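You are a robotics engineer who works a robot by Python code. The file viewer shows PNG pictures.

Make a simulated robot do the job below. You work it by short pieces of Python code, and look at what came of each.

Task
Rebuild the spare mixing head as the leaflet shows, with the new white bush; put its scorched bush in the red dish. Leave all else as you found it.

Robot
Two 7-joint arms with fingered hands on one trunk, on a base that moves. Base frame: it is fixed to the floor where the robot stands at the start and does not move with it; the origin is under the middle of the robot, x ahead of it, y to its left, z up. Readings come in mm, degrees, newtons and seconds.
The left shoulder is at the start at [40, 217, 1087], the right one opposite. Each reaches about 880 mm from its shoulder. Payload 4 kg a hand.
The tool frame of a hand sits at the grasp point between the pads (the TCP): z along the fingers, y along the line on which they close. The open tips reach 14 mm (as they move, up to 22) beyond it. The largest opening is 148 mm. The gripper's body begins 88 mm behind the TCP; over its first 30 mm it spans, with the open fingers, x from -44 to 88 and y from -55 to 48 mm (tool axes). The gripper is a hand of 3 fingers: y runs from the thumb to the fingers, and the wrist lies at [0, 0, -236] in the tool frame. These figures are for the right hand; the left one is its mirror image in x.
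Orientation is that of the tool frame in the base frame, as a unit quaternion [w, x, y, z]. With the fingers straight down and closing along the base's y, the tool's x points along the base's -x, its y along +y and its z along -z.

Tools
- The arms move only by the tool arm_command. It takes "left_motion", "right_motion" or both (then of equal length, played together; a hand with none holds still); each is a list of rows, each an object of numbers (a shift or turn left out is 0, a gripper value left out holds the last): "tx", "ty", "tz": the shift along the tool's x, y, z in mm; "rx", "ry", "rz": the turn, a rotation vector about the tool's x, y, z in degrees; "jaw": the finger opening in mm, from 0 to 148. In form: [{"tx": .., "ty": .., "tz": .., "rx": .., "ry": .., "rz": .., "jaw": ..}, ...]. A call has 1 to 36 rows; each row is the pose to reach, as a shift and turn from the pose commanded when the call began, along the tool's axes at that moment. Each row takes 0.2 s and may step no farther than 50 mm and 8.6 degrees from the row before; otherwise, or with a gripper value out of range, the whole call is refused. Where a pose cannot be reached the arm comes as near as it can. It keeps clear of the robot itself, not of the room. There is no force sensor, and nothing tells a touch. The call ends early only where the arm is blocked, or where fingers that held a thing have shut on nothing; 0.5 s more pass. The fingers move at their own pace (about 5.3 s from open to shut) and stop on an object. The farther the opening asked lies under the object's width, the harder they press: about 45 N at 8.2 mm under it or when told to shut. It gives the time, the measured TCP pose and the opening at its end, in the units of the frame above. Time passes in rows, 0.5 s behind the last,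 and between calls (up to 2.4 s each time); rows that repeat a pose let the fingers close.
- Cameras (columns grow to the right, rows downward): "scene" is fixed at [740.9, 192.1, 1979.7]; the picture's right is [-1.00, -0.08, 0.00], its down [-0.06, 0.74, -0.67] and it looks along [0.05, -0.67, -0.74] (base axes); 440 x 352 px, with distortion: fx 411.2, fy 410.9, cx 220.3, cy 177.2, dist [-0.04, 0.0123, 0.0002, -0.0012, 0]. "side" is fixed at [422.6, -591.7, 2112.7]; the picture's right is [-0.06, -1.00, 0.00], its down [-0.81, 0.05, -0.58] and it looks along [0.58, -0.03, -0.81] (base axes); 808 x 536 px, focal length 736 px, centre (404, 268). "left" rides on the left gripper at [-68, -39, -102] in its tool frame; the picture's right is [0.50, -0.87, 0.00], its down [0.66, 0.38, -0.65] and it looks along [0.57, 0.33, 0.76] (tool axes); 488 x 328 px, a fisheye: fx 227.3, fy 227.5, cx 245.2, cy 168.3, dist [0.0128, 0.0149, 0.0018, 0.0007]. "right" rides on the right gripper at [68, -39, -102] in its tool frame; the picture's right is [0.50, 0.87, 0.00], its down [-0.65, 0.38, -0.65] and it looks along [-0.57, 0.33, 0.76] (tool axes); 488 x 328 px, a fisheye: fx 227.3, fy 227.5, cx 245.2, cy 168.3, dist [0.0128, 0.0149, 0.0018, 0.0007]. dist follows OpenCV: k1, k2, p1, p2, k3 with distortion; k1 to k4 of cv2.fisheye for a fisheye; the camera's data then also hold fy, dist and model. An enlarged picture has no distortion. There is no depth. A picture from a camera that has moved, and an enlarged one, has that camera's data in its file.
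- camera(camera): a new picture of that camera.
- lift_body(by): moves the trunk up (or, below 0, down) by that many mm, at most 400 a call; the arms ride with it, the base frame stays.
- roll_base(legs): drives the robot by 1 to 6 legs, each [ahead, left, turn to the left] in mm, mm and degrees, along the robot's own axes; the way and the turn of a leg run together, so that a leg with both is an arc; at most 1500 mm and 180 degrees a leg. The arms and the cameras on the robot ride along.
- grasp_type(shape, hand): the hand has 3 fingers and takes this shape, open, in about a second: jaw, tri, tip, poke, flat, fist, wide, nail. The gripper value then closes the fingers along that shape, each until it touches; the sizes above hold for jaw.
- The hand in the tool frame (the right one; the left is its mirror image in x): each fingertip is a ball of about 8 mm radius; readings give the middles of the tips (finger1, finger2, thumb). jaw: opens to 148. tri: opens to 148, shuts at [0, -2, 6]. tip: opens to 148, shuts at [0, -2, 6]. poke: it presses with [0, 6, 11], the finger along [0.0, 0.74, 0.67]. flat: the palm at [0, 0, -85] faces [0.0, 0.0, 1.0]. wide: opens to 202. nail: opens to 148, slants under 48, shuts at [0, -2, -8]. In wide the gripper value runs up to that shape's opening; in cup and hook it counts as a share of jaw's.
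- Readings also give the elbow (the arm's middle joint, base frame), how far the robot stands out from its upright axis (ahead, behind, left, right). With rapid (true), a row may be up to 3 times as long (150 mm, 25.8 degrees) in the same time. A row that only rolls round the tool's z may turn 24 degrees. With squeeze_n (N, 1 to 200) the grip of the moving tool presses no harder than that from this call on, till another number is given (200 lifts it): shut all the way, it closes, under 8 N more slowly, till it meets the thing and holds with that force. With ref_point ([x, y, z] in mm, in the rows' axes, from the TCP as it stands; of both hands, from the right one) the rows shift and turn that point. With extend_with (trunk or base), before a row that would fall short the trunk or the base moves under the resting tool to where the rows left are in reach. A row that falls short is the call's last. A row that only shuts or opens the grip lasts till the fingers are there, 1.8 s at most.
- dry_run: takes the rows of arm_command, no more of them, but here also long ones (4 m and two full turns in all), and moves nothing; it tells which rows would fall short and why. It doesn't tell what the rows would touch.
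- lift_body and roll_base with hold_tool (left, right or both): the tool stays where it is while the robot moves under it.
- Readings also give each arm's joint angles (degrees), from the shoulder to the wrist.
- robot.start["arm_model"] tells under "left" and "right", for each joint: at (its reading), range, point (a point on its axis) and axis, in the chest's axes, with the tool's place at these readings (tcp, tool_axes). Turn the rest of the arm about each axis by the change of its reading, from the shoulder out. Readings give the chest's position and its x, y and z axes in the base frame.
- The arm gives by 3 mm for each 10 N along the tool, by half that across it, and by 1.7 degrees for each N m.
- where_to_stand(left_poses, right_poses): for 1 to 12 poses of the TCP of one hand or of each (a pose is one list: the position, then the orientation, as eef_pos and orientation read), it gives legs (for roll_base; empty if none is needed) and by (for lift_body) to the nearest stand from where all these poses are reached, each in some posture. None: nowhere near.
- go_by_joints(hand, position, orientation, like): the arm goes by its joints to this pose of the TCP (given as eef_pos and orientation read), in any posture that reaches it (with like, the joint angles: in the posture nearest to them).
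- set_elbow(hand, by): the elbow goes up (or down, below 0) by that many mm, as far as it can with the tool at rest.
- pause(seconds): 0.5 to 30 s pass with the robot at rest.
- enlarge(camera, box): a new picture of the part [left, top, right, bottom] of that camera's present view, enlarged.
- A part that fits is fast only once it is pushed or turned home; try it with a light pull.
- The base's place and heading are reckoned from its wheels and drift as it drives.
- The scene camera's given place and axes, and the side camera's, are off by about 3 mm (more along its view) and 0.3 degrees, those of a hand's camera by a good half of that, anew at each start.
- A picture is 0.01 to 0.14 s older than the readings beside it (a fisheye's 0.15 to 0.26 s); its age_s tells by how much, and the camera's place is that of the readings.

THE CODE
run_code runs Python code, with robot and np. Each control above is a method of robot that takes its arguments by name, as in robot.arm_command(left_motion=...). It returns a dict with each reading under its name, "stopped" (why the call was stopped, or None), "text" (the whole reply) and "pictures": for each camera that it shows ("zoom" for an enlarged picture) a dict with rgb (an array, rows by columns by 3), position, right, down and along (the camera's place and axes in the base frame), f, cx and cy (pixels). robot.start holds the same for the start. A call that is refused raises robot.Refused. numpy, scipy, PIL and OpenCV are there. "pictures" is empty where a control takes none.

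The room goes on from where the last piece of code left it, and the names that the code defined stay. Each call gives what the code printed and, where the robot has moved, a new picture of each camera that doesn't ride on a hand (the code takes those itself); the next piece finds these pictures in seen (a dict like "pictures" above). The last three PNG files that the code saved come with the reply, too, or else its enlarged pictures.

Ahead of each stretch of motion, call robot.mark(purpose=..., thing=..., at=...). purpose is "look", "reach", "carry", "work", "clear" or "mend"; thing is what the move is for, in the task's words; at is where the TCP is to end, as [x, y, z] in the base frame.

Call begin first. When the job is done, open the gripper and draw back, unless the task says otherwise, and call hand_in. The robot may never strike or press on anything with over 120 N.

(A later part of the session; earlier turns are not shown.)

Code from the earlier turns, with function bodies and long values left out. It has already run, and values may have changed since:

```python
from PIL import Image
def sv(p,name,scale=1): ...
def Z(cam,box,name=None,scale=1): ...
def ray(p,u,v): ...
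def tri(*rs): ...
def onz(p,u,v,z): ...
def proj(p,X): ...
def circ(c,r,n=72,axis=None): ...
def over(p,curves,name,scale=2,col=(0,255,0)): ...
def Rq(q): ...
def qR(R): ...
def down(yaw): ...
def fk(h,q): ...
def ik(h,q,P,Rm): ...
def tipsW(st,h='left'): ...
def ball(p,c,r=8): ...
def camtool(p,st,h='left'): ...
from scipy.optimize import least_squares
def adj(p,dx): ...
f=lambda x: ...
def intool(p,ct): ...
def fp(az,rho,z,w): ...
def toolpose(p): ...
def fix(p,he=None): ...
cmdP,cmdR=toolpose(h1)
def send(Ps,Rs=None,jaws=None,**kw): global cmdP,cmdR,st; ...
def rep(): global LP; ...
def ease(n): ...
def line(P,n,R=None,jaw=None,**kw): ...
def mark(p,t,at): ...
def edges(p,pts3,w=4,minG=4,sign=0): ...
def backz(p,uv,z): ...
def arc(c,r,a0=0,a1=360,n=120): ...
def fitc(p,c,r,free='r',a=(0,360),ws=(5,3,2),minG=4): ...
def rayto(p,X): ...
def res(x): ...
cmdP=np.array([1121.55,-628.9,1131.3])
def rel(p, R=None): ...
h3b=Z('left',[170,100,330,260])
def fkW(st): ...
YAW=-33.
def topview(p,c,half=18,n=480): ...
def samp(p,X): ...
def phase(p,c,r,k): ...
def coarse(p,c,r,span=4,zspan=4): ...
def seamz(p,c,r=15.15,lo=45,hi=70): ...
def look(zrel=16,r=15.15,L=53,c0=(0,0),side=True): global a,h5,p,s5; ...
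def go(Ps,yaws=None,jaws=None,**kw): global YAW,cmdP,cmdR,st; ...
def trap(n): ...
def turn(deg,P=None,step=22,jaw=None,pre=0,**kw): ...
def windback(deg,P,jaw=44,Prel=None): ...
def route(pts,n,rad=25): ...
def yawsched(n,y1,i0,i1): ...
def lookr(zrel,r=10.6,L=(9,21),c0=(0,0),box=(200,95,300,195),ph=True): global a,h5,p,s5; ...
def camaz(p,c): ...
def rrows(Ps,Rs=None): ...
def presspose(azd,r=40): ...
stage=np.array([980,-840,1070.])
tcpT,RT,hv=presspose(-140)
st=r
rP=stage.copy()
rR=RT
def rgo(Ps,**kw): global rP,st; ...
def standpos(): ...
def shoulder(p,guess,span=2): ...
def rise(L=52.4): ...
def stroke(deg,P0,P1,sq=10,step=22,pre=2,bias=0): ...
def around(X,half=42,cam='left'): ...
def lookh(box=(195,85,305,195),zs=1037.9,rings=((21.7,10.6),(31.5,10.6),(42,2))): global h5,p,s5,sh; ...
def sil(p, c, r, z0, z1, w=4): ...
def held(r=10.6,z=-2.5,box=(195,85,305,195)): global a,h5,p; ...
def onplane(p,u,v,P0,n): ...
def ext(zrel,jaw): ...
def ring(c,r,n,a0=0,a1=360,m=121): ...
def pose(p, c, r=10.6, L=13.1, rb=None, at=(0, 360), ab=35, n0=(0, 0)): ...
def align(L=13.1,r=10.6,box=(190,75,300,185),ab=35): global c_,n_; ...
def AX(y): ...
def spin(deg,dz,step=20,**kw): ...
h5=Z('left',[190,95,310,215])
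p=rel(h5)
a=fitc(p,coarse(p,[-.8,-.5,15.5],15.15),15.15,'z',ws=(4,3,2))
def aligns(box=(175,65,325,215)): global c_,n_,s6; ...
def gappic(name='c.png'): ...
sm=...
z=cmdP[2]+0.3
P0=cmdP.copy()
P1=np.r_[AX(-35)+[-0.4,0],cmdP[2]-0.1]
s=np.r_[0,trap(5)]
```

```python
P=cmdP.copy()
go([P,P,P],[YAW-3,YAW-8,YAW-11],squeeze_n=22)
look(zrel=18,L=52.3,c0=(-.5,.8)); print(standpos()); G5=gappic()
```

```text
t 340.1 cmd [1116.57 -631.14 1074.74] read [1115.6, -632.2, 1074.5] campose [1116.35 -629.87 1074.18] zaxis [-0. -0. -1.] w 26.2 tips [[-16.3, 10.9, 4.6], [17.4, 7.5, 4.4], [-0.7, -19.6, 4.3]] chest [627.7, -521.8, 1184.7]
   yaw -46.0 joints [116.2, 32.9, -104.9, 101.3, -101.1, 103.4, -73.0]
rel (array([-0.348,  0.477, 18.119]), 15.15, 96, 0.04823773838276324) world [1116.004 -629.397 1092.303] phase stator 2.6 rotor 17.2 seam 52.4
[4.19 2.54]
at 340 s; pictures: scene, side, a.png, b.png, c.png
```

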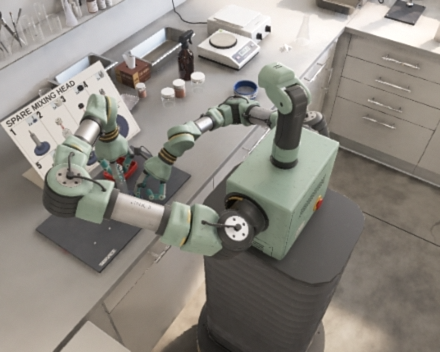

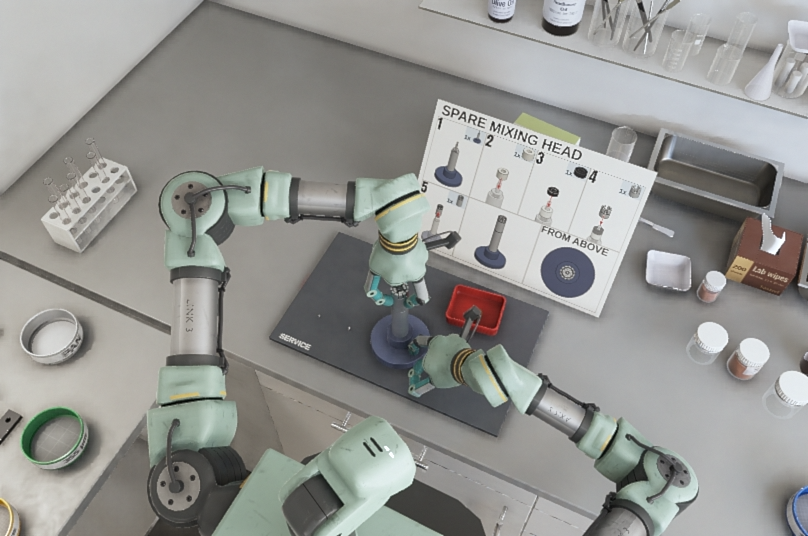

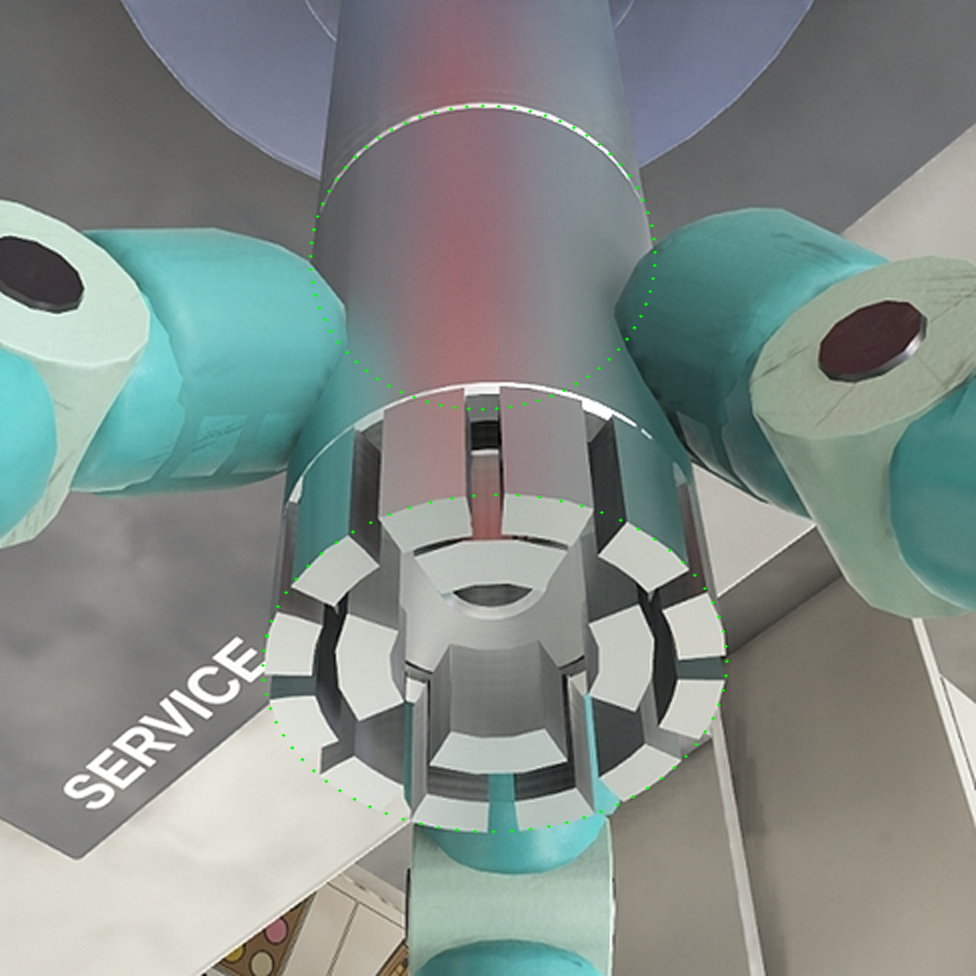

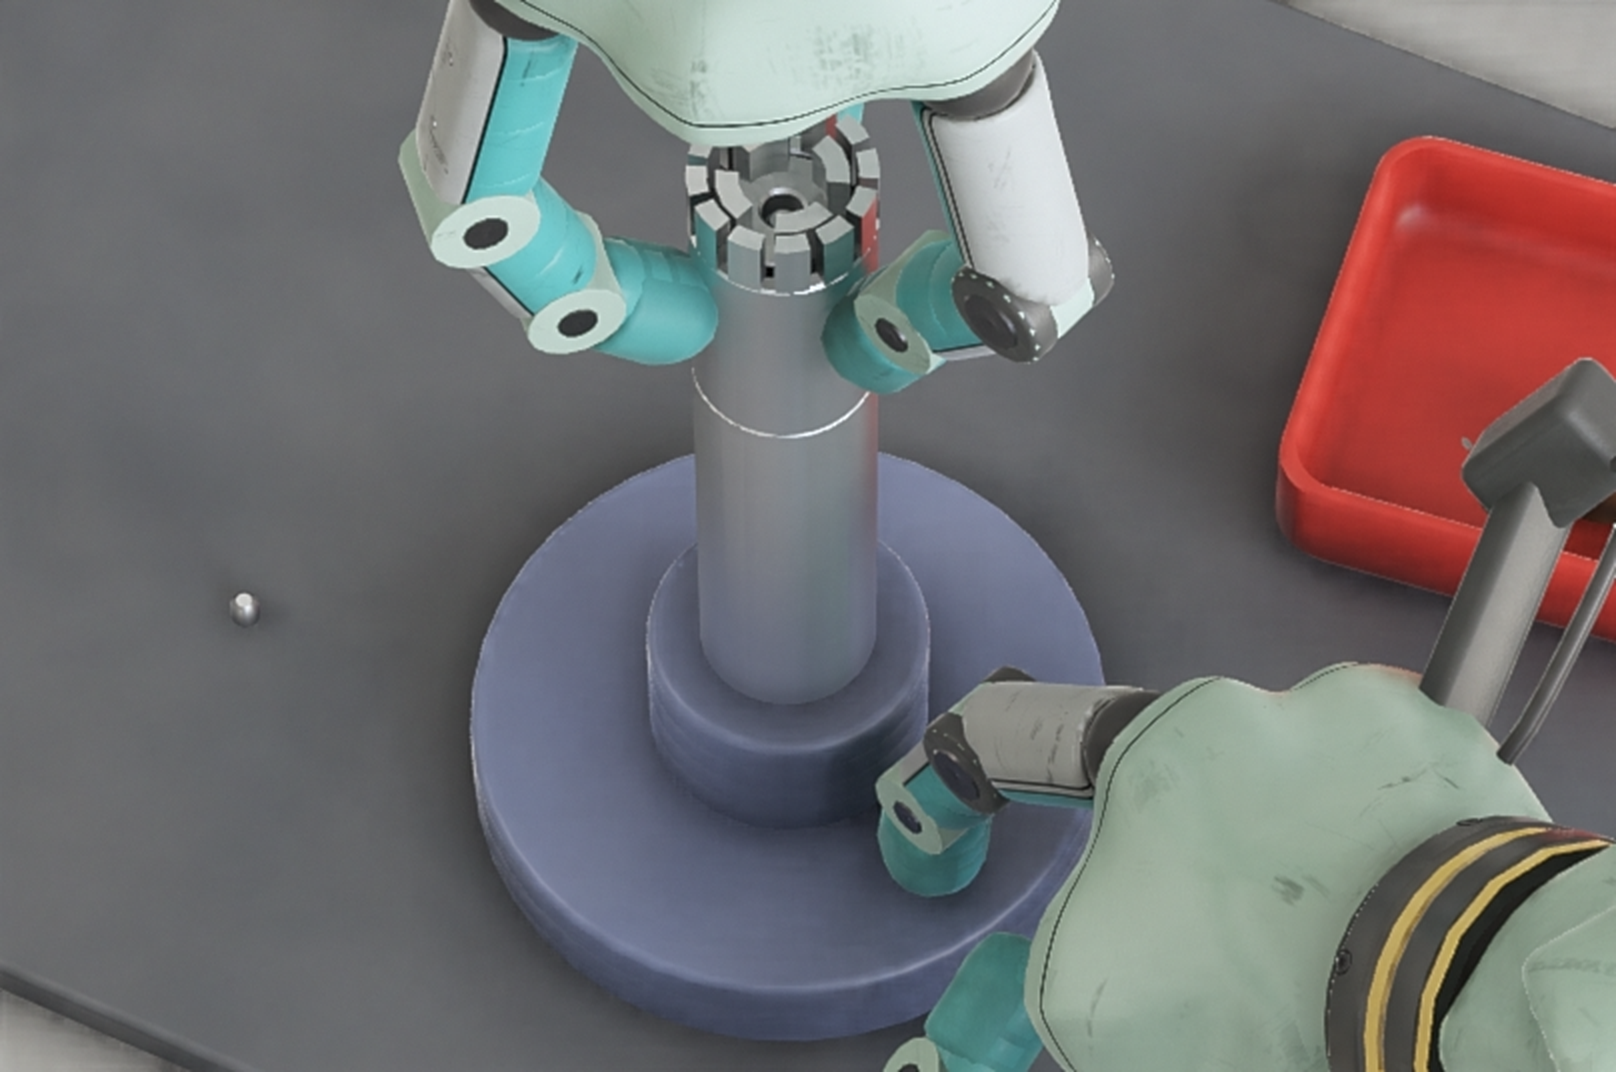

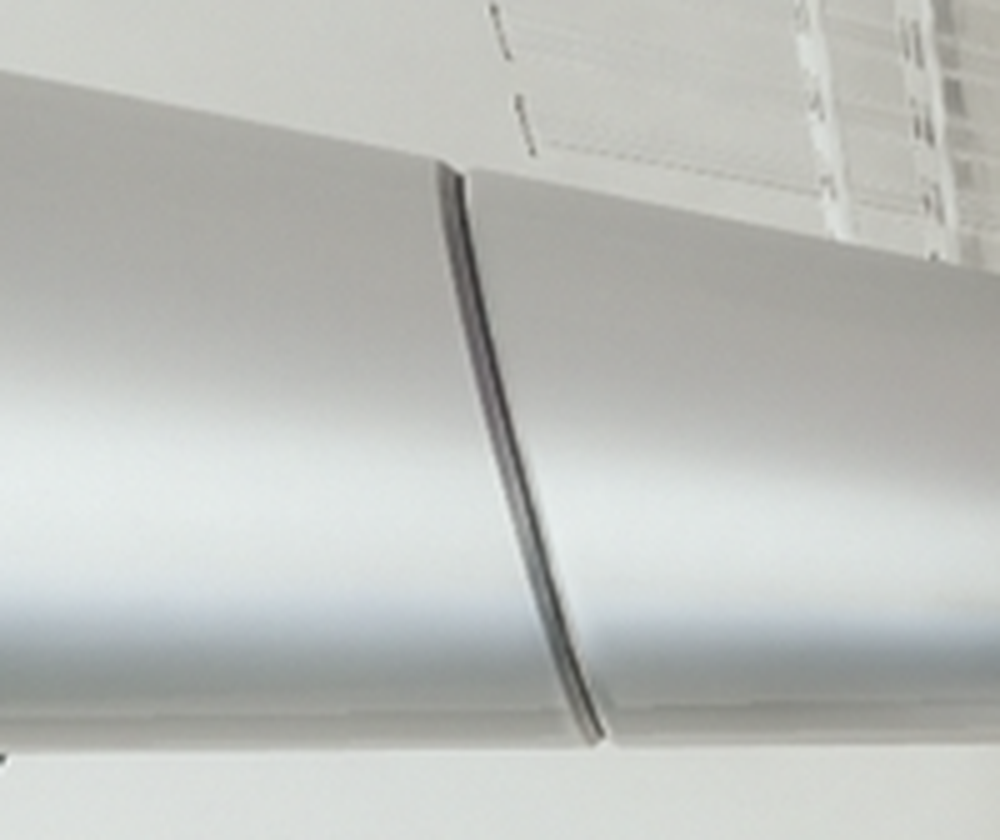

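```python
P=cmdP+[0.2,0,0]
go([P,P,P],[YAW-3,YAW-8,YAW-11])
look(zrel=18,L=52.3,c0=(-.3,.5)); print(standpos()); G5=gappic()
```

```text
t 341.3 cmd [1116.77 -631.14 1074.74] read [1111.7, -632.5, 1074.9] campose [1111.02 -631.98 1075.01] zaxis [-0.004  0.005 -1.   ] w 22.5 tips [[-11.9, -11.1, -2.4], [14.8, 13.9, 3.7], [-0.1, -11.7, 3.0]] chest [626.5, -521.8, 1183.9]
   yaw -57.0 joints [116.5, 32.5, -105.5, 101.4, -100.3, 103.0, -84.1]
rel (array([ 3.042, -3.775, 20.677]), 15.15, 68, 0.1358107483059312) world [1114.06  -635.754 1095.682] phase stator 20.3 rotor 75.7 seam 45.4
[5.87 3.47]
at 341 s; pictures: scene, side, a.png, b.png, c.png
```

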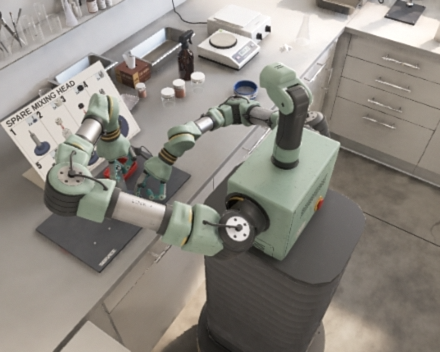

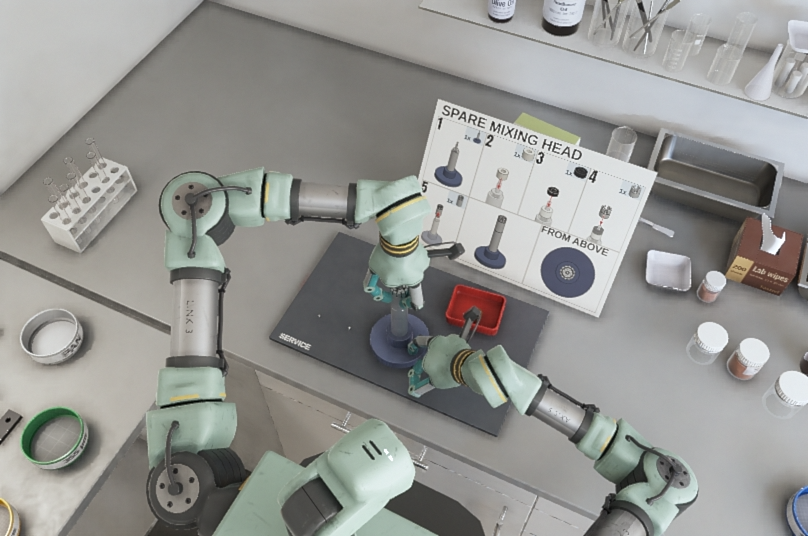

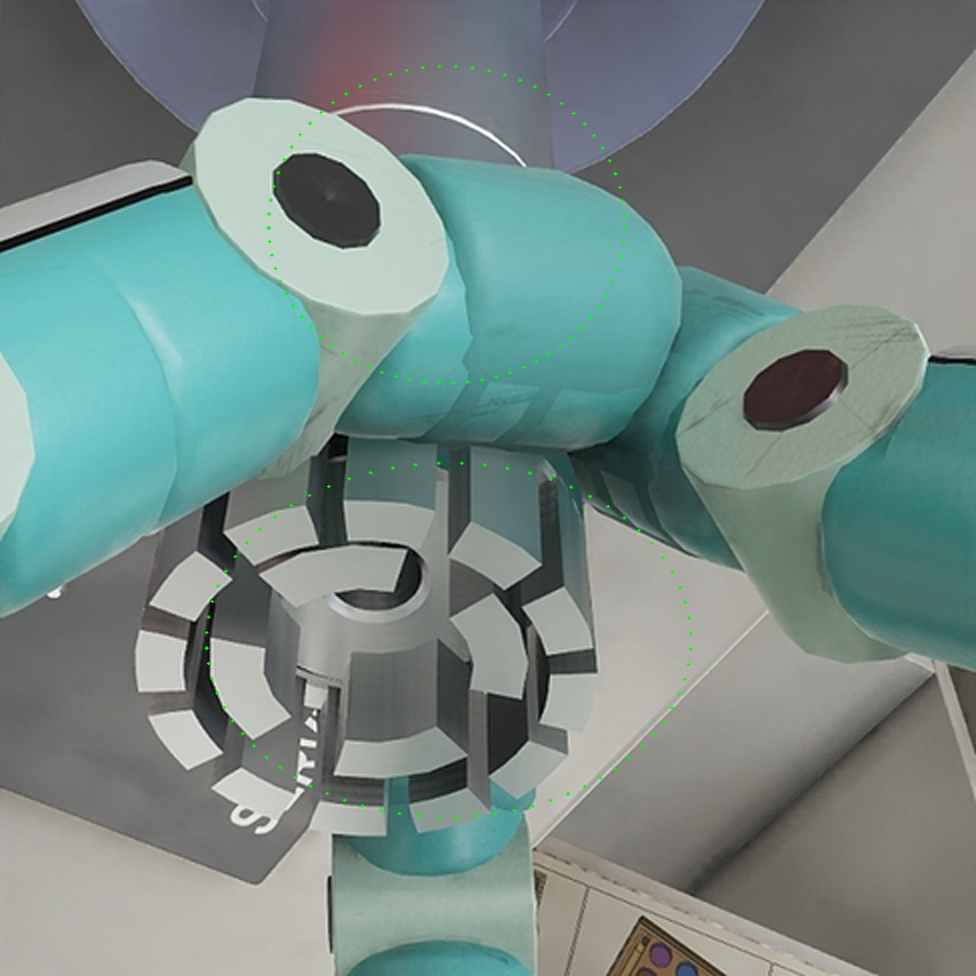

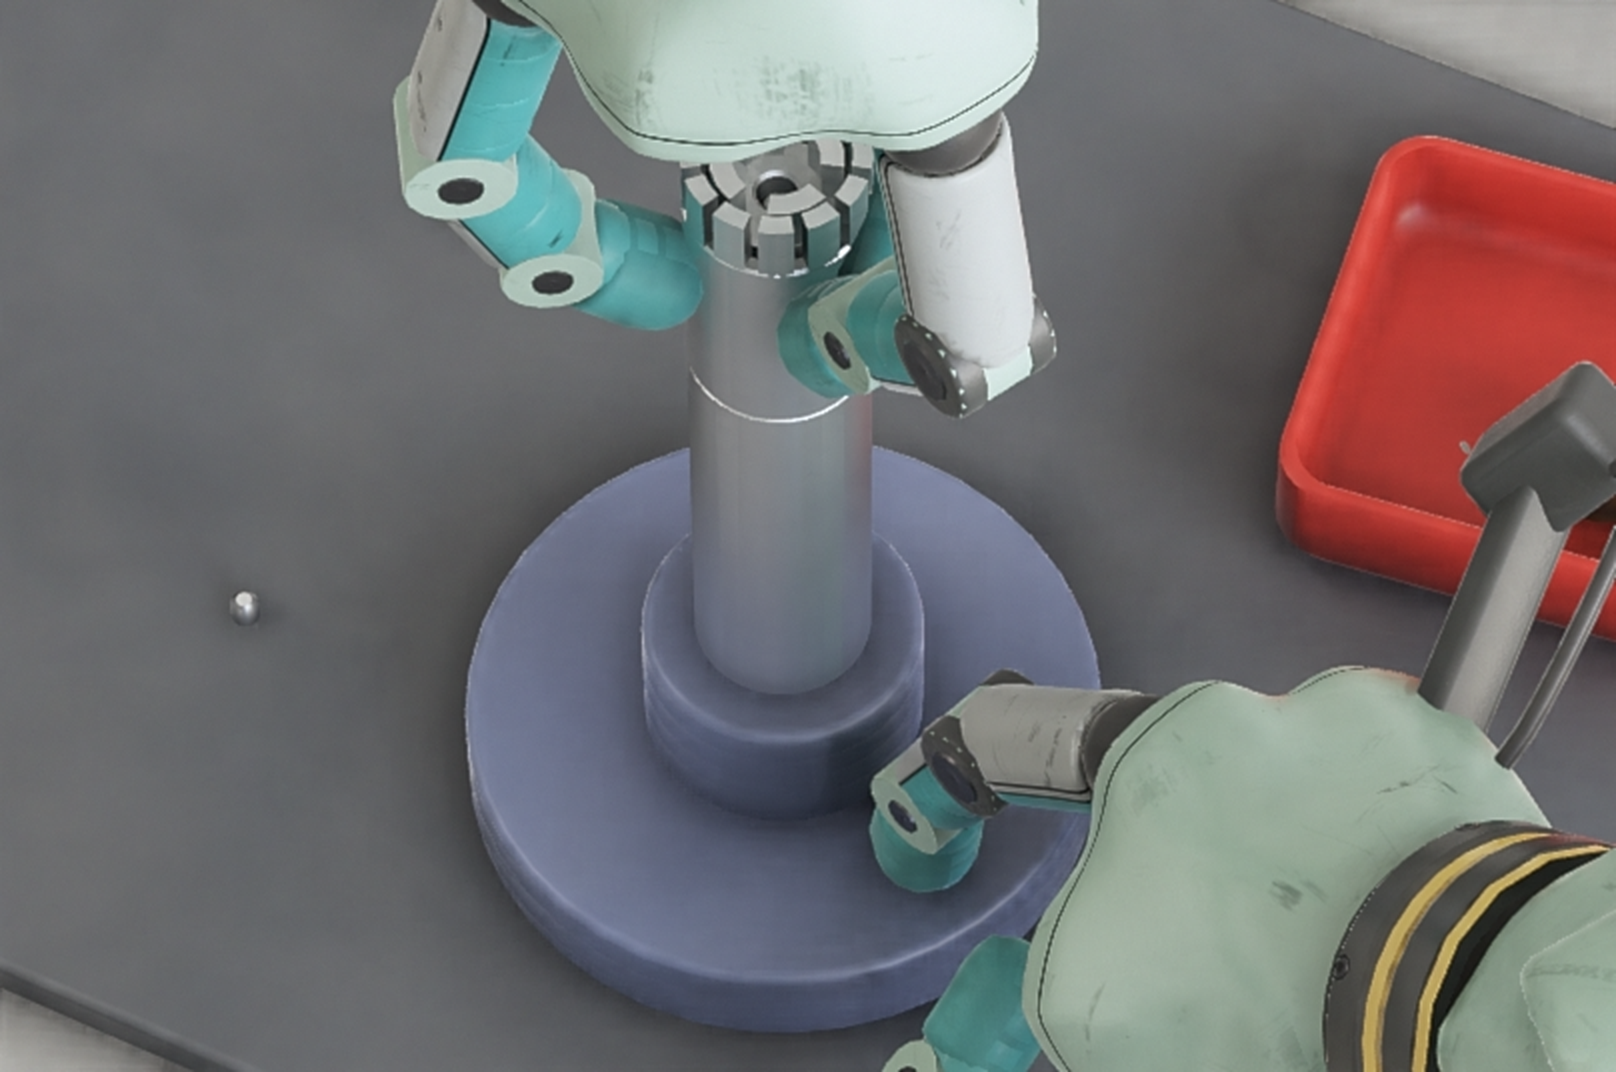

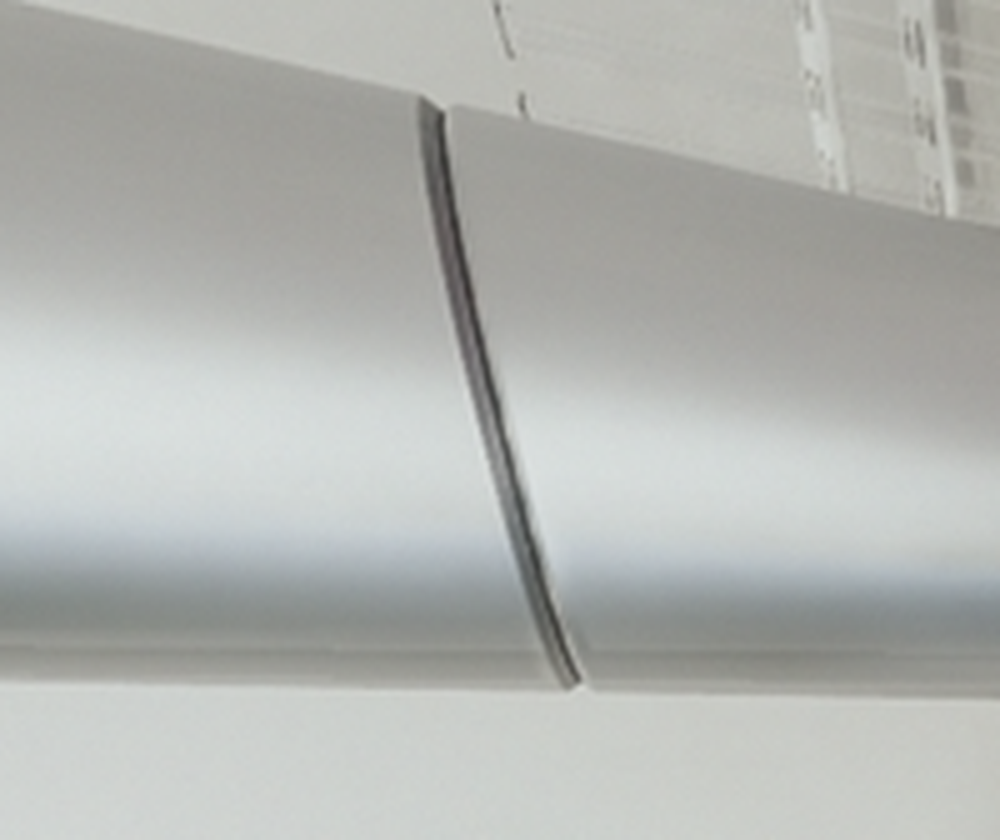

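```python
P=cmdP+[1,0.5,0]
mark('clear','outer sleeve',P)
go([P,P],jaws=[52,52],squeeze_n=10)
look(zrel=18,L=52.3,c0=(0.3,.5)); print(standpos()); G6=gappic()
```

```text
t 342.9 cmd [1117.77 -630.64 1074.74] read [1118.5, -631.6, 1075.0] campose [1118.19 -630.72 1073.89] zaxis [-0.001 -0.005 -1.   ] w 53.7 tips [[-30.4, 17.5, 6.2], [28.9, 17.3, 5.5], [0.5, -33.6, 5.1]] chest [629.8, -521.5, 1185.4]
   yaw -57.0 joints [116.6, 33.0, -105.5, 101.4, -100.7, 102.7, -84.2]
rel (array([-0.954, -0.652, 18.257]), 15.15, 95, 0.04092550980596599) world [1117.239 -631.376 1092.151] phase stator 27.4 rotor 18.2 seam 52.7
[5.42 2.16]
at 343 s; pictures: scene, side, a.png, b.png, c.png
```

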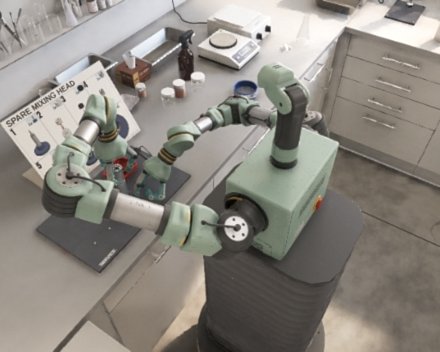

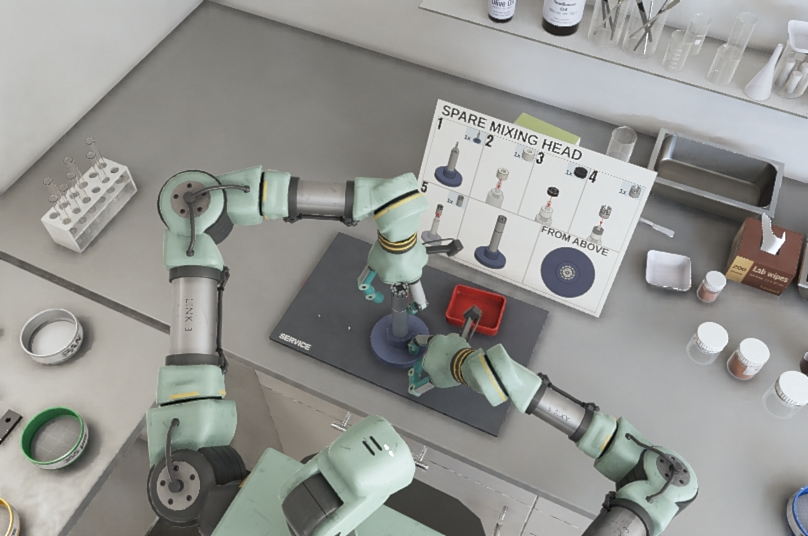

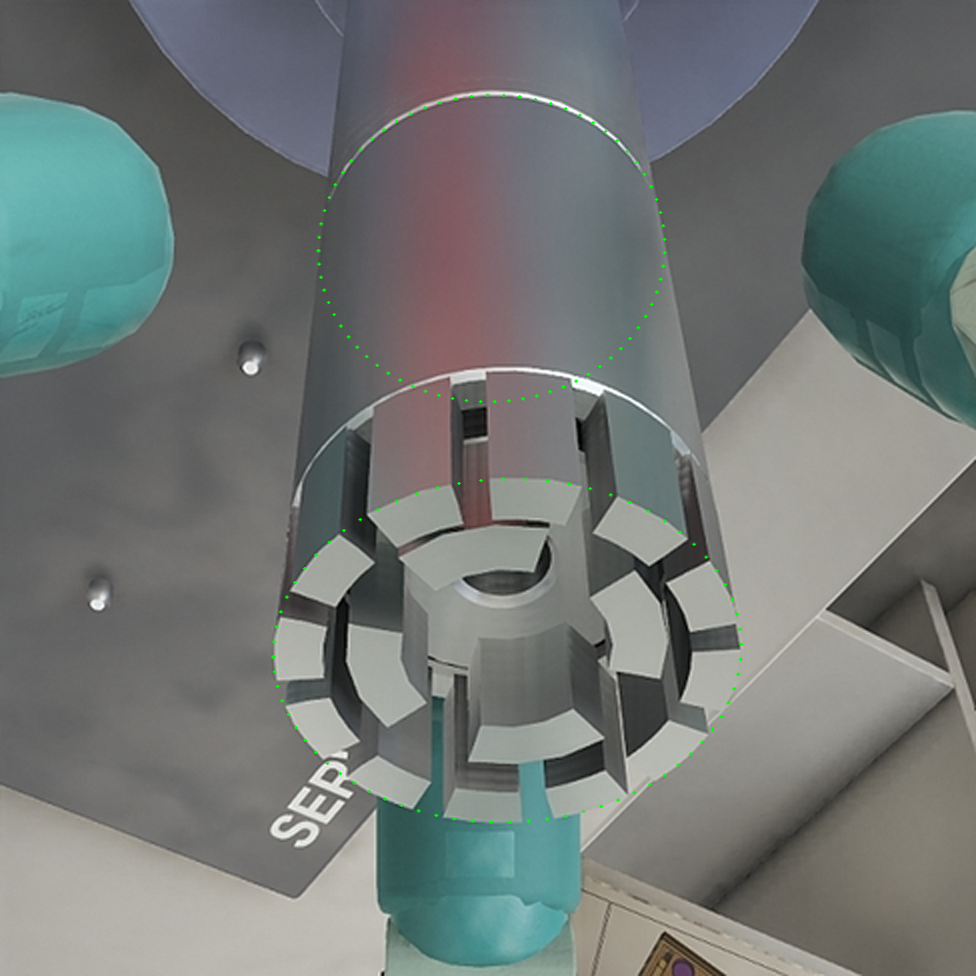

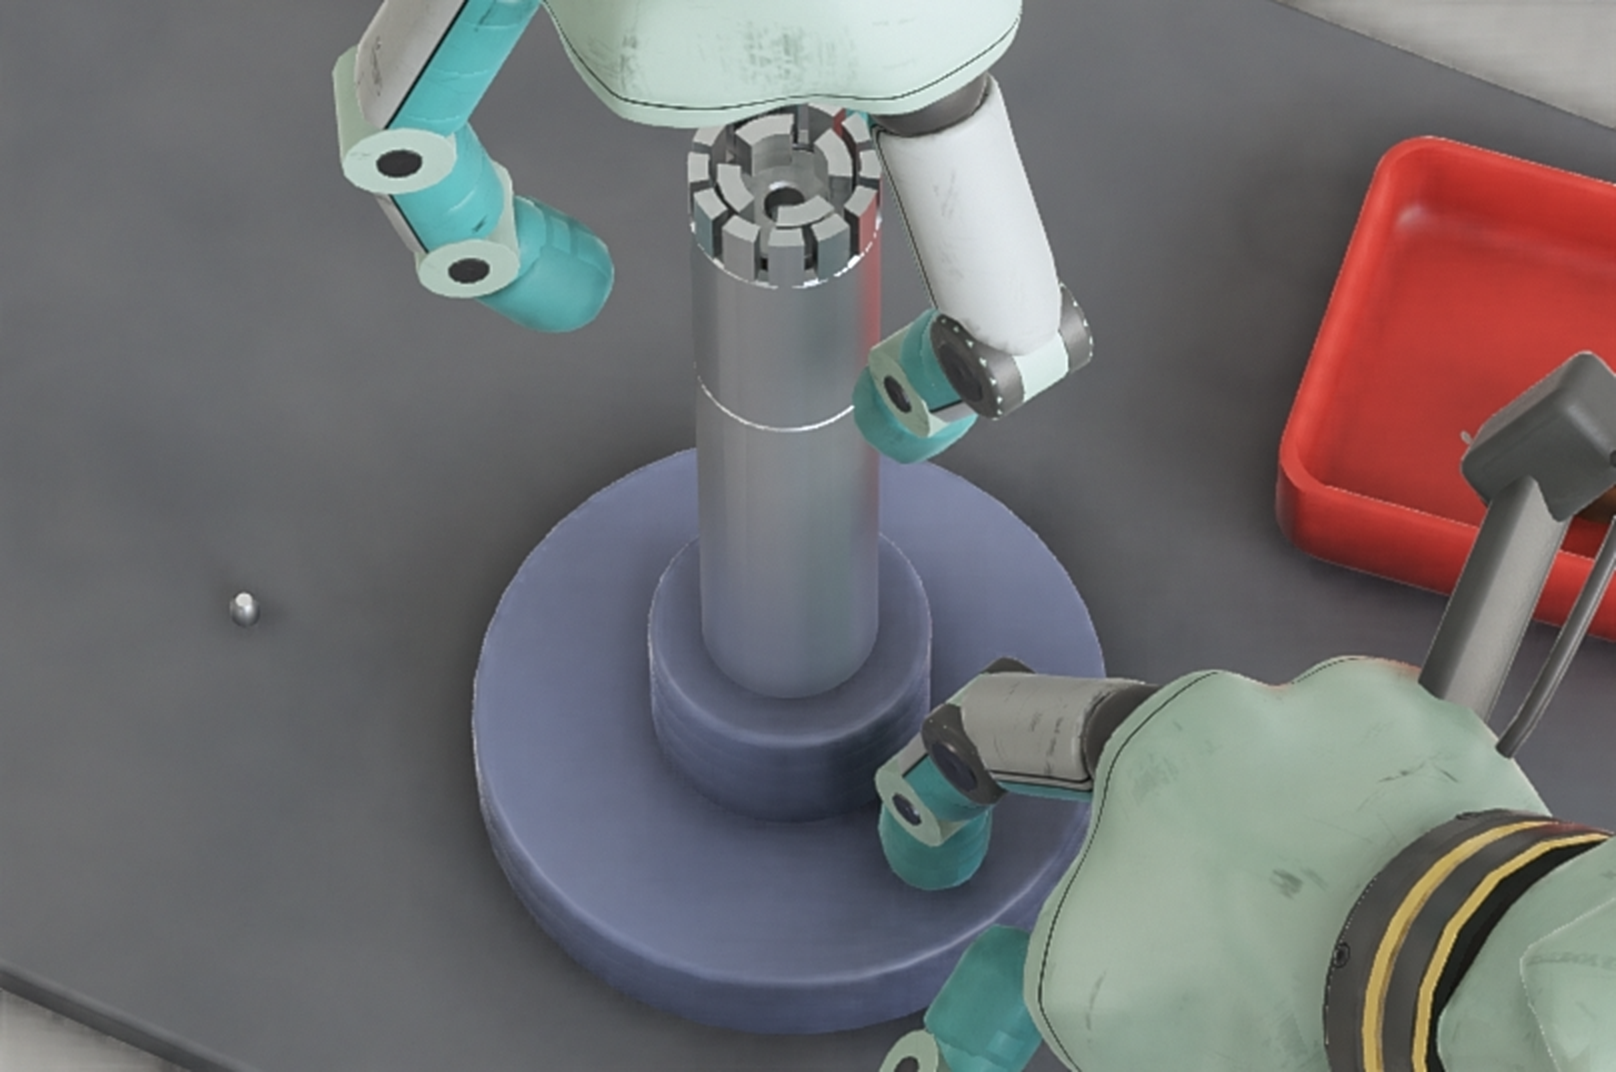

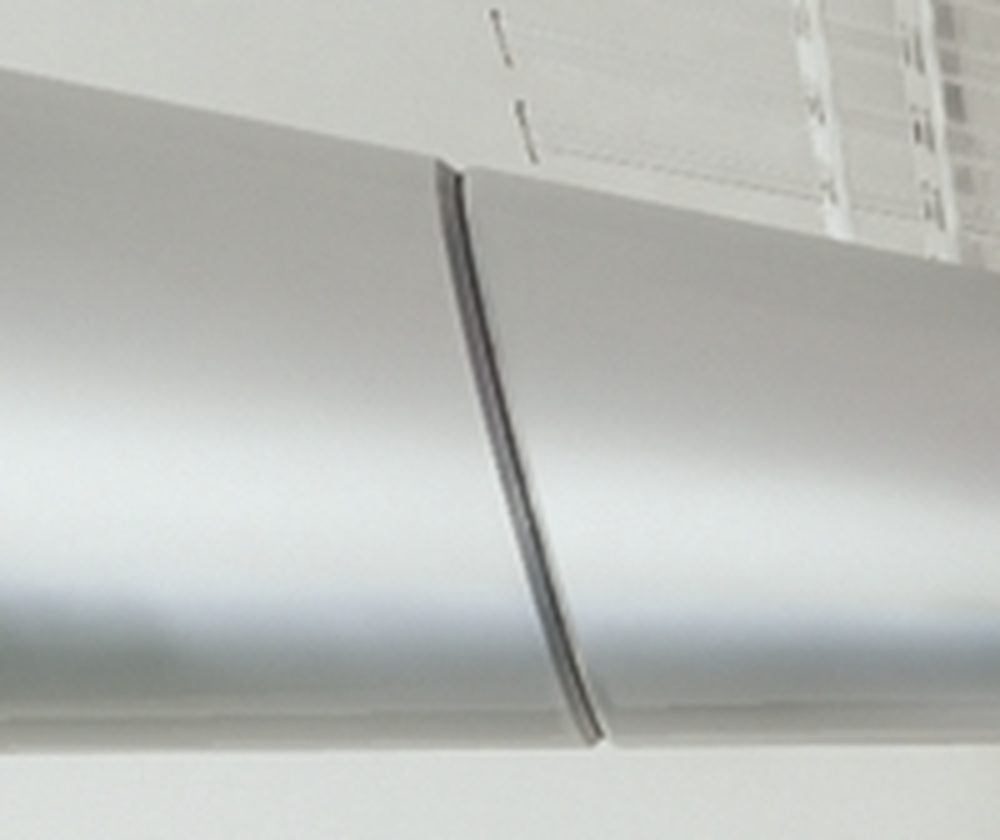

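```python
ims=[]
for k in ['h2','h3','h3b','h5']:
    ims.append(np.array(Image.fromarray(globals()[k]['rgb']).resize((480,480))))
Image.fromarray(np.hstack(ims)).save('a.png')
Z('side',[400,95,660,320],'b.png',2)
print(rP,rR.as_quat(),stage,hv if 'hv' in globals() else None)
print(robot.start['left_eef_pos'],robot.start['right_eef_pos'],st['right_eef_pos'],st['right_fingertips'],st['right_elbow'])
print([k for k in st.keys()])
```

```text
[1080.236 -660.241  931.324] [ 0.828 -0.386  0.171 -0.367] [ 980. -840. 1070.] [ 0.766  0.643 -0.   ]
[449.5, 45.9, 1085.3] [379.8, -358.0, 1080.4] [1081.6, -659.0, 938.4] [[17.1, 8.3, -33.0], [-17.6, 8.8, -32.1], [0.8, 0.4, 6.2]] [773.0, -987.0, 1048.9]
['stopped', 'text', 't', 'left_eef_pos', 'left_orientation', 'left_grip_width', 'left_shape', 'left_fingertips', 'left_joint angles', 'left_elbow', 'right_eef_pos', 'right_orientation', 'right_grip_width', 'right_shape', 'right_fingertips', 'right_joint angles', 'right_elbow', "left joints allow a turn about the tool's z of", 'trunk travel left (down, up)', 'robot x, y, heading', 'stands out', 'chest position', 'chest axes', 'pictures']
at 343 s; pictures: a.png, b.png
```

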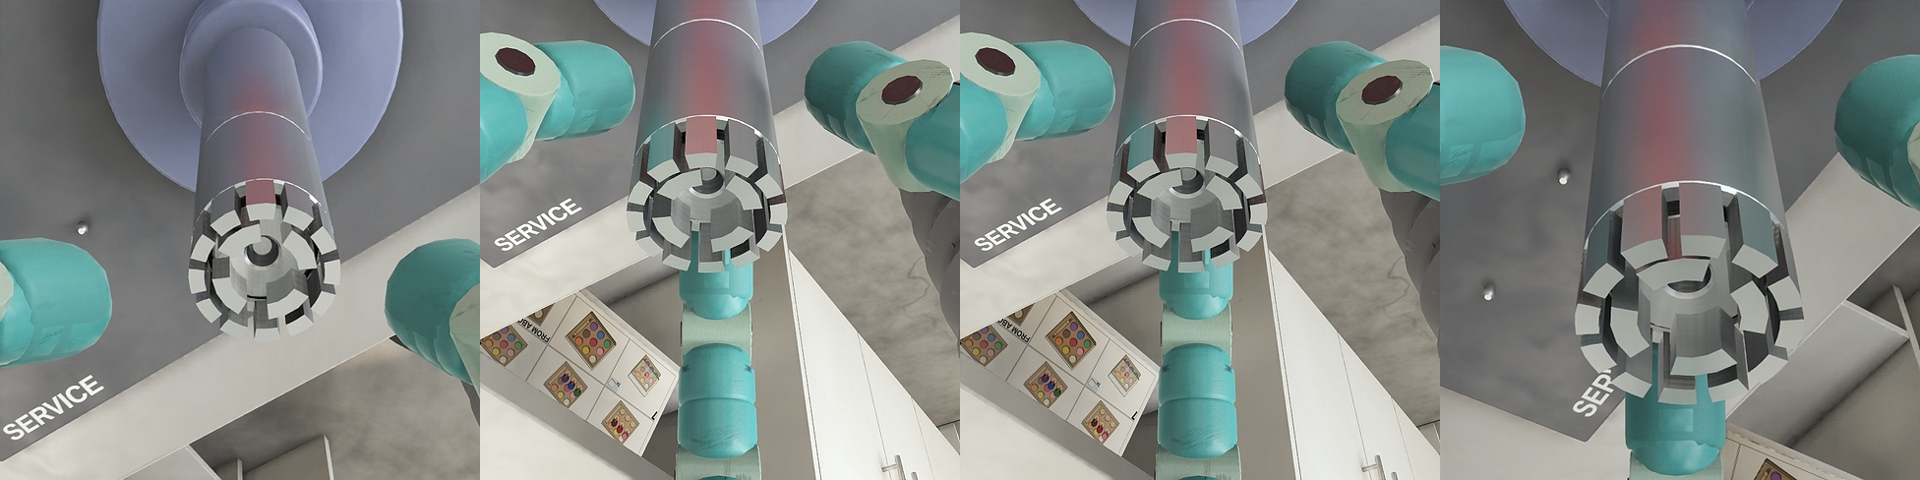

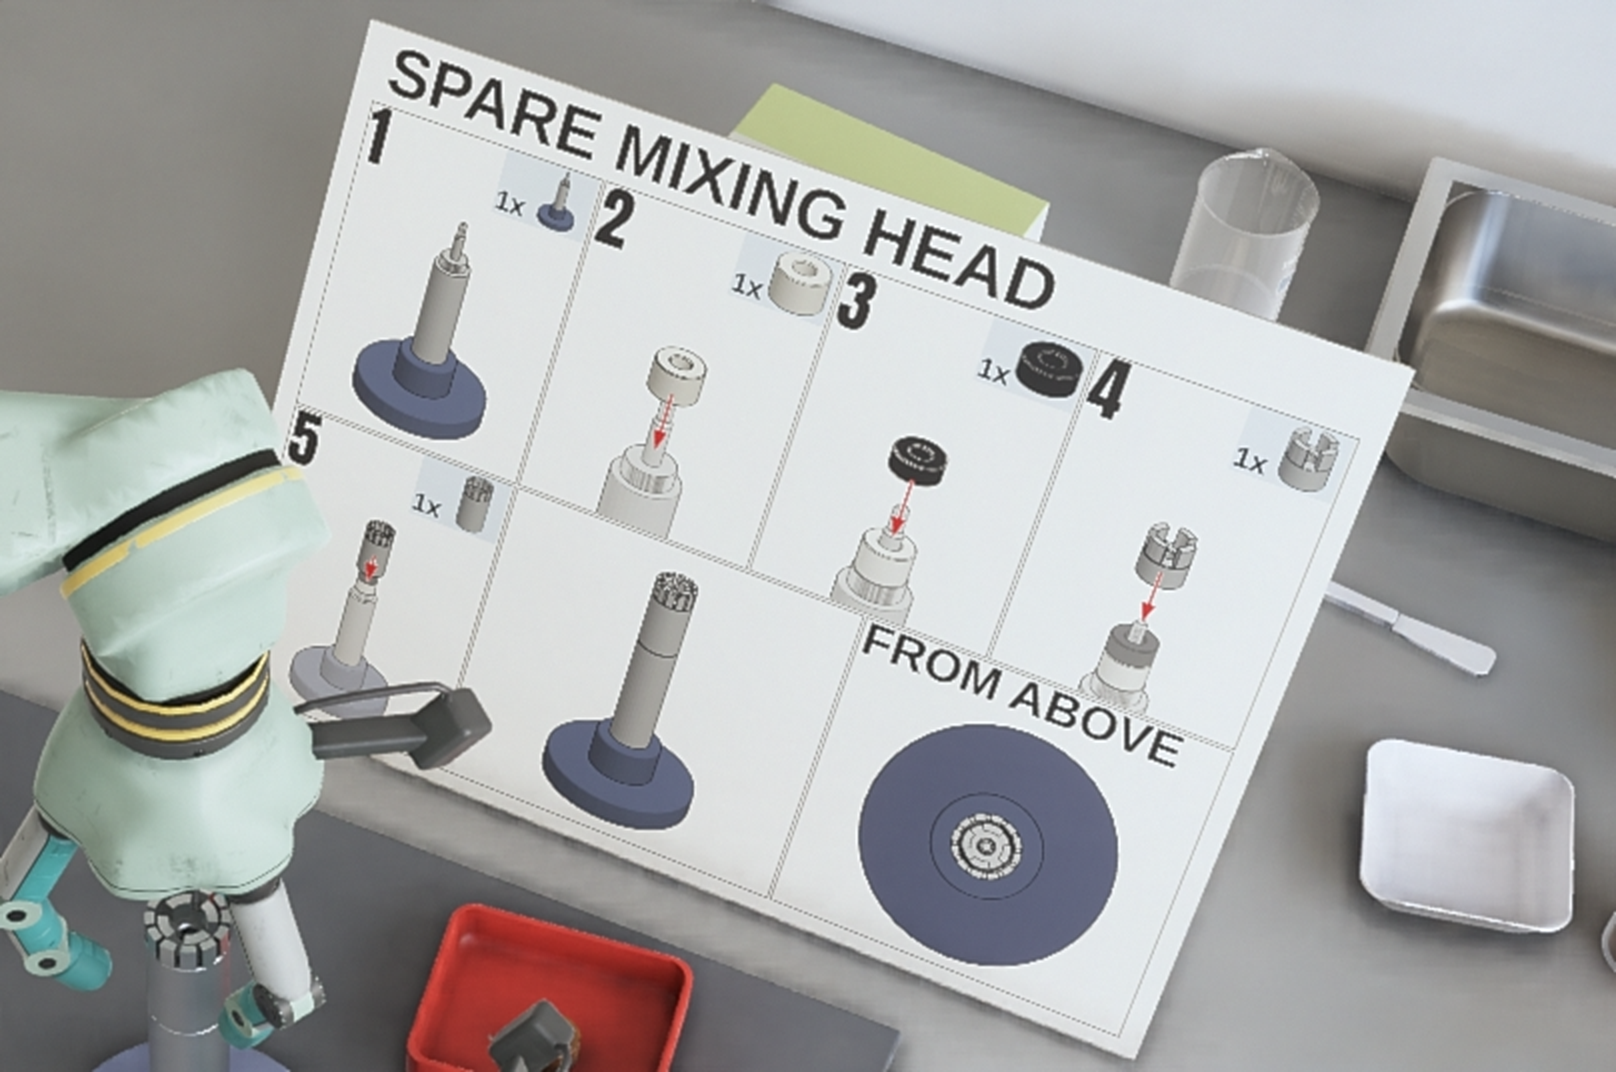

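```python
def rotor_vs_sleeve(hp,uv,zr):
    q=rel(hp); g=onz(q,uv[0],uv[1],zr)
    A=fitc(q,coarse(q,g,15.15,3,4),15.15,'z',ws=(4,3,2))
    c=A[0].copy(); dz=0
    for w in (3,2,2):
        uvs=edges(q,arc(c+[0,0,dz],10.6,0,360),w,4)
        o=least_squares(lambda x: np.linalg.norm(backz(q,uvs,c[2]+x[0])[:,:2]-c[:2],axis=1)-x[1],[dz,10.6],loss='cauchy',f_scale=.06); dz=o.x[0]
    print('sleeve',A,'rotor dz,r',o.x.round(2),'seam',seamz(q,c),'rotor phase',phase(q,c,9.2,4).round(1))
n3=h3b['rgb'].shape[0]/480
rotor_vs_sleeve(h3b,((1188-960)*n3,212*n3),15)
rotor_vs_sleeve(h5,(508/2,650/2),18)
```

```text
sleeve (array([ 2.015,  1.276, 15.271]), 15.15, 102, 0.04358240702855909) rotor dz,r [-1.31 10.55] seam 52.60000000000011 rotor phase 62.5
sleeve (array([-0.953, -0.648, 18.253]), 15.15, 94, 0.041775827951402) rotor dz,r [-0.55 10.72] seam 52.70000000000011 rotor phase 21.1
at 343 s; pictures: none, as the robot has not moved
```

```python
def rot2(hp,c,name,ph):
    q=rel(hp); c=np.array(c); az=camaz(q,c)
    # far-side tooth tops only: inner and outer rim
    res={}
    for r in (7.6,10.6):
        pts=[]
        for t in ph+90*np.arange(4):
            if abs((t-az)%360-180)<70: pts.append((t-22,t+22))
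        dz=-1.0
        for w in (4,3):
            uvs=np.vstack([edges(q,arc(c+[0,0,dz],r,a0,a1),w,2) for a0,a1 in pts])
            o=least_squares(lambda x: np.linalg.norm(backz(q,uvs,c[2]+x[0])[:,:2]-c[:2],axis=1)-r,[dz],loss='cauchy',f_scale=.06); dz=o.x[0]
        res[r]=(round(dz,2),len(uvs),round(float(np.median(abs(o.fun))),3))
    print(res)
    s=int(round(1000/(np.ptp(proj(q,circ(c,15.15))[:,0])*1.1)))
    over(q,[circ(c,15.15),circ(c-[0,0,1],10.6),circ(c-[0,0,1],7.6)],name,s)
    u,v=proj(q,c)[0]*s; Image.open(name).crop((int(u-520),int(v-430),int(u+520),int(v+430))).save(name)
rot2(h3b,[2.015,1.276,15.271],'a.png',62.5)
rot2(h5,[-0.953,-0.648,18.253],'b.png',19)
```

```text
{7.6: (np.float64(-2.18), 240, 0.135), 10.6: (np.float64(-1.37), 240, 0.042)}
{7.6: (np.float64(-2.01), 120, 0.035), 10.6: (np.float64(-1.35), 120, 0.02)}
at 343 s; pictures: a.png, b.png
```

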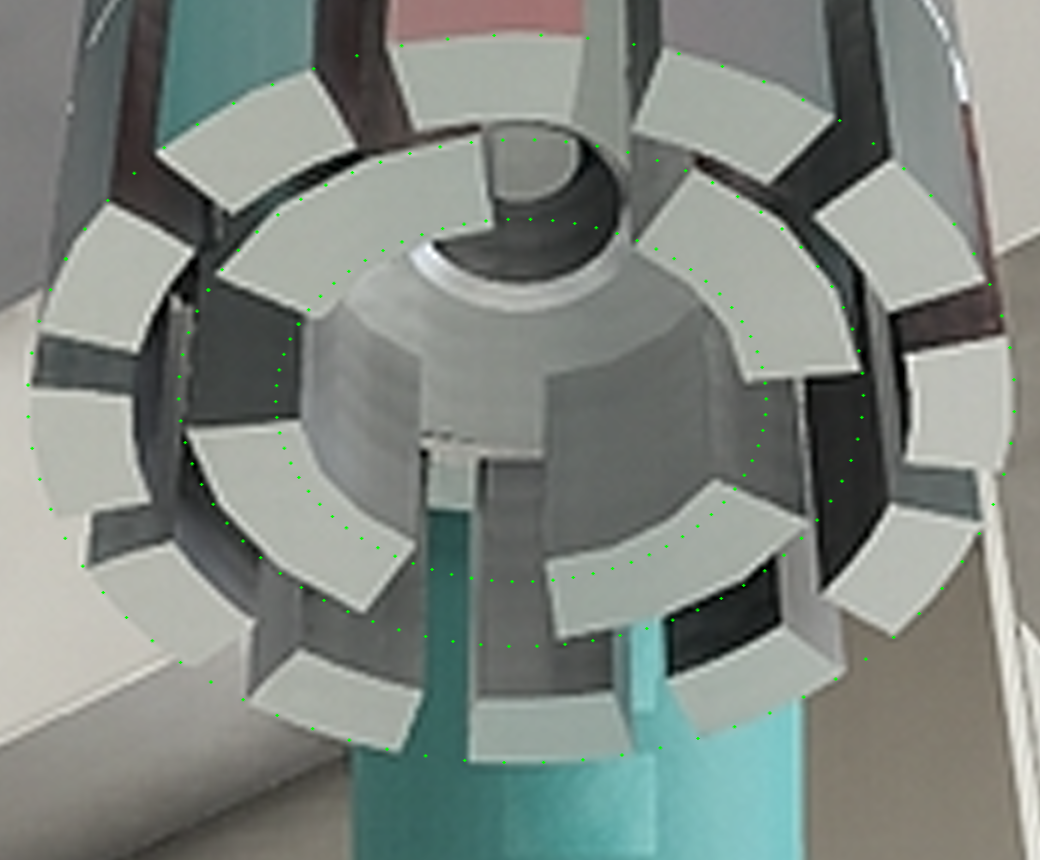

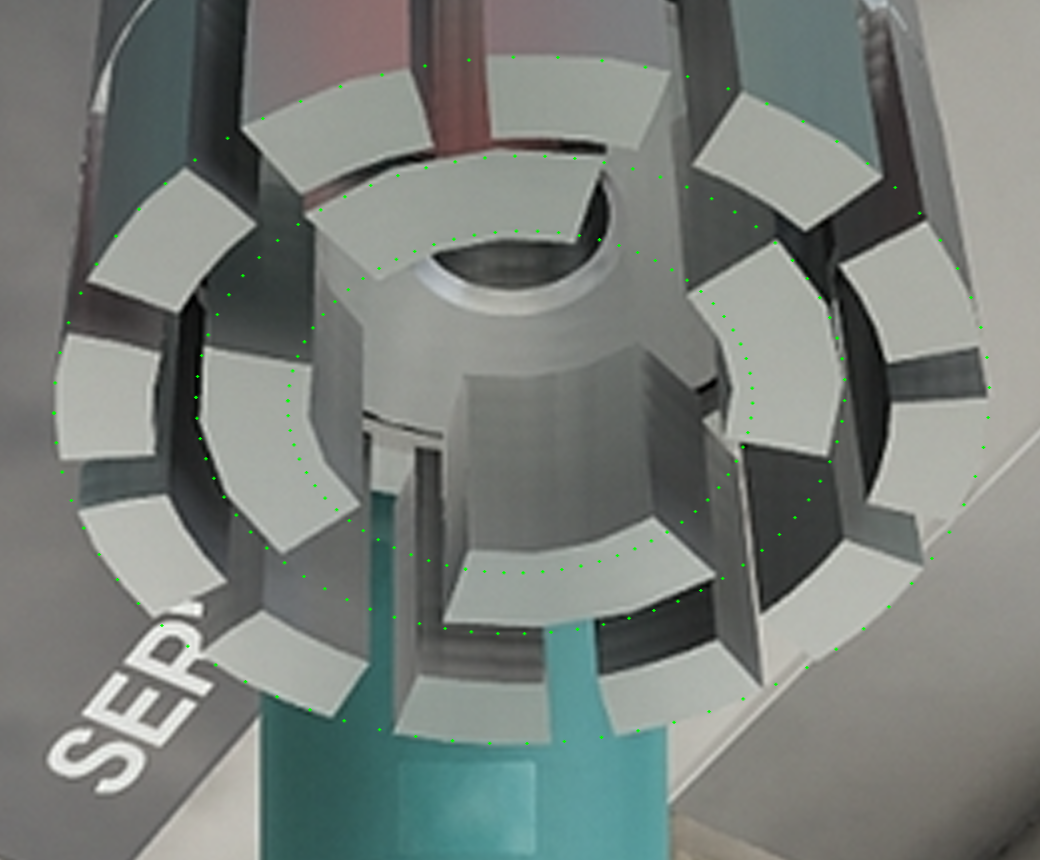

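```python
n=13
PL=np.array([1030.,-500,1165])
Ps=route([np.r_[cmdP[:2],1160],PL],n,rad=[35])
_c=cmdP.copy(); cmdP=rP.copy()
Rs_=route([rP+[0,0,32],np.array(stage,float)],n-1,rad=[16]); cmdP=_c
Rs_=np.vstack([rP+[0,0,2],Rs_])
Lr=[]
for i,Q in enumerate(Ps):
    d=cmdR.inv().apply(Q-cmdP); Lr.append(dict(tx=float(d[0]),ty=float(d[1]),tz=float(d[2]),jaw=100.))
print(np.round(Ps).tolist(),np.round(Rs_).tolist())
dr=robot.dry_run(left_motion=Lr,right_motion=rrows(Rs_)); print(dr['text'][:300])
assert dr['text'].startswith('every row')
mark('clear','mixing head',PL)
st=robot.arm_command(left_motion=Lr,right_motion=rrows(Rs_)); cmdP=Ps[-1].copy(); rP=Rs_[-1].copy()
print(st['stopped'],st['left_eef_pos'],st['right_eef_pos'],st['left_grip_width'],st['right_grip_width'],st['right_shape'])
s5=Z('side',[290,250,530,410],'a.png',2)
```

```text
[[1118.0, -631.0, 1079.0], [1118.0, -631.0, 1089.0], [1118.0, -631.0, 1106.0], [1118.0, -631.0, 1127.0], [1114.0, -625.0, 1149.0], [1101.0, -606.0, 1161.0], [1087.0, -584.0, 1162.0], [1072.0, -563.0, 1163.0], [1059.0, -543.0, 1163.0], [1047.0, -526.0, 1164.0], [1038.0, -512.0, 1165.0], [1032.0, -503.0, 1165.0], [1030.0, -500.0, 1165.0]] [[1080.0, -660.0, 933.0], [1080.0, -660.0, 936.0], [1080.0, -660.0, 951.0], [1075.0, -670.0, 969.0], [1064.0, -690.0, 981.0], [1050.0, -714.0, 995.0], [1036.0, -739.0, 1010.0], [1022.0, -764.0, 1025.0], [1009.0, -788.0, 1039.0], [998.0, -808.0, 1051.0], [988.0, -825.0, 1061.0], [982.0, -836.0, 1068.0], [980.0, -840.0, 1070.0]]
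every row is in reach
left fingertips at the last pose, as now bent (base frame): [[1061.0, -516.0, 1158.0], [1029.0, -467.0, 1158.0], [1002.0, -519.0, 1159.0]]
right fingertips at the last pose, as now bent (base frame): [[968.0, -873.0, 1085.0], [946.0, -846.0, 1085.0], [983.0, -837.0, 1066.0]]
None [1030.3, -499.5, 1164.0] [980.8, -838.5, 1069.4] 98.3 0.2 poke
at 347 s; pictures: scene, side, a.png
```

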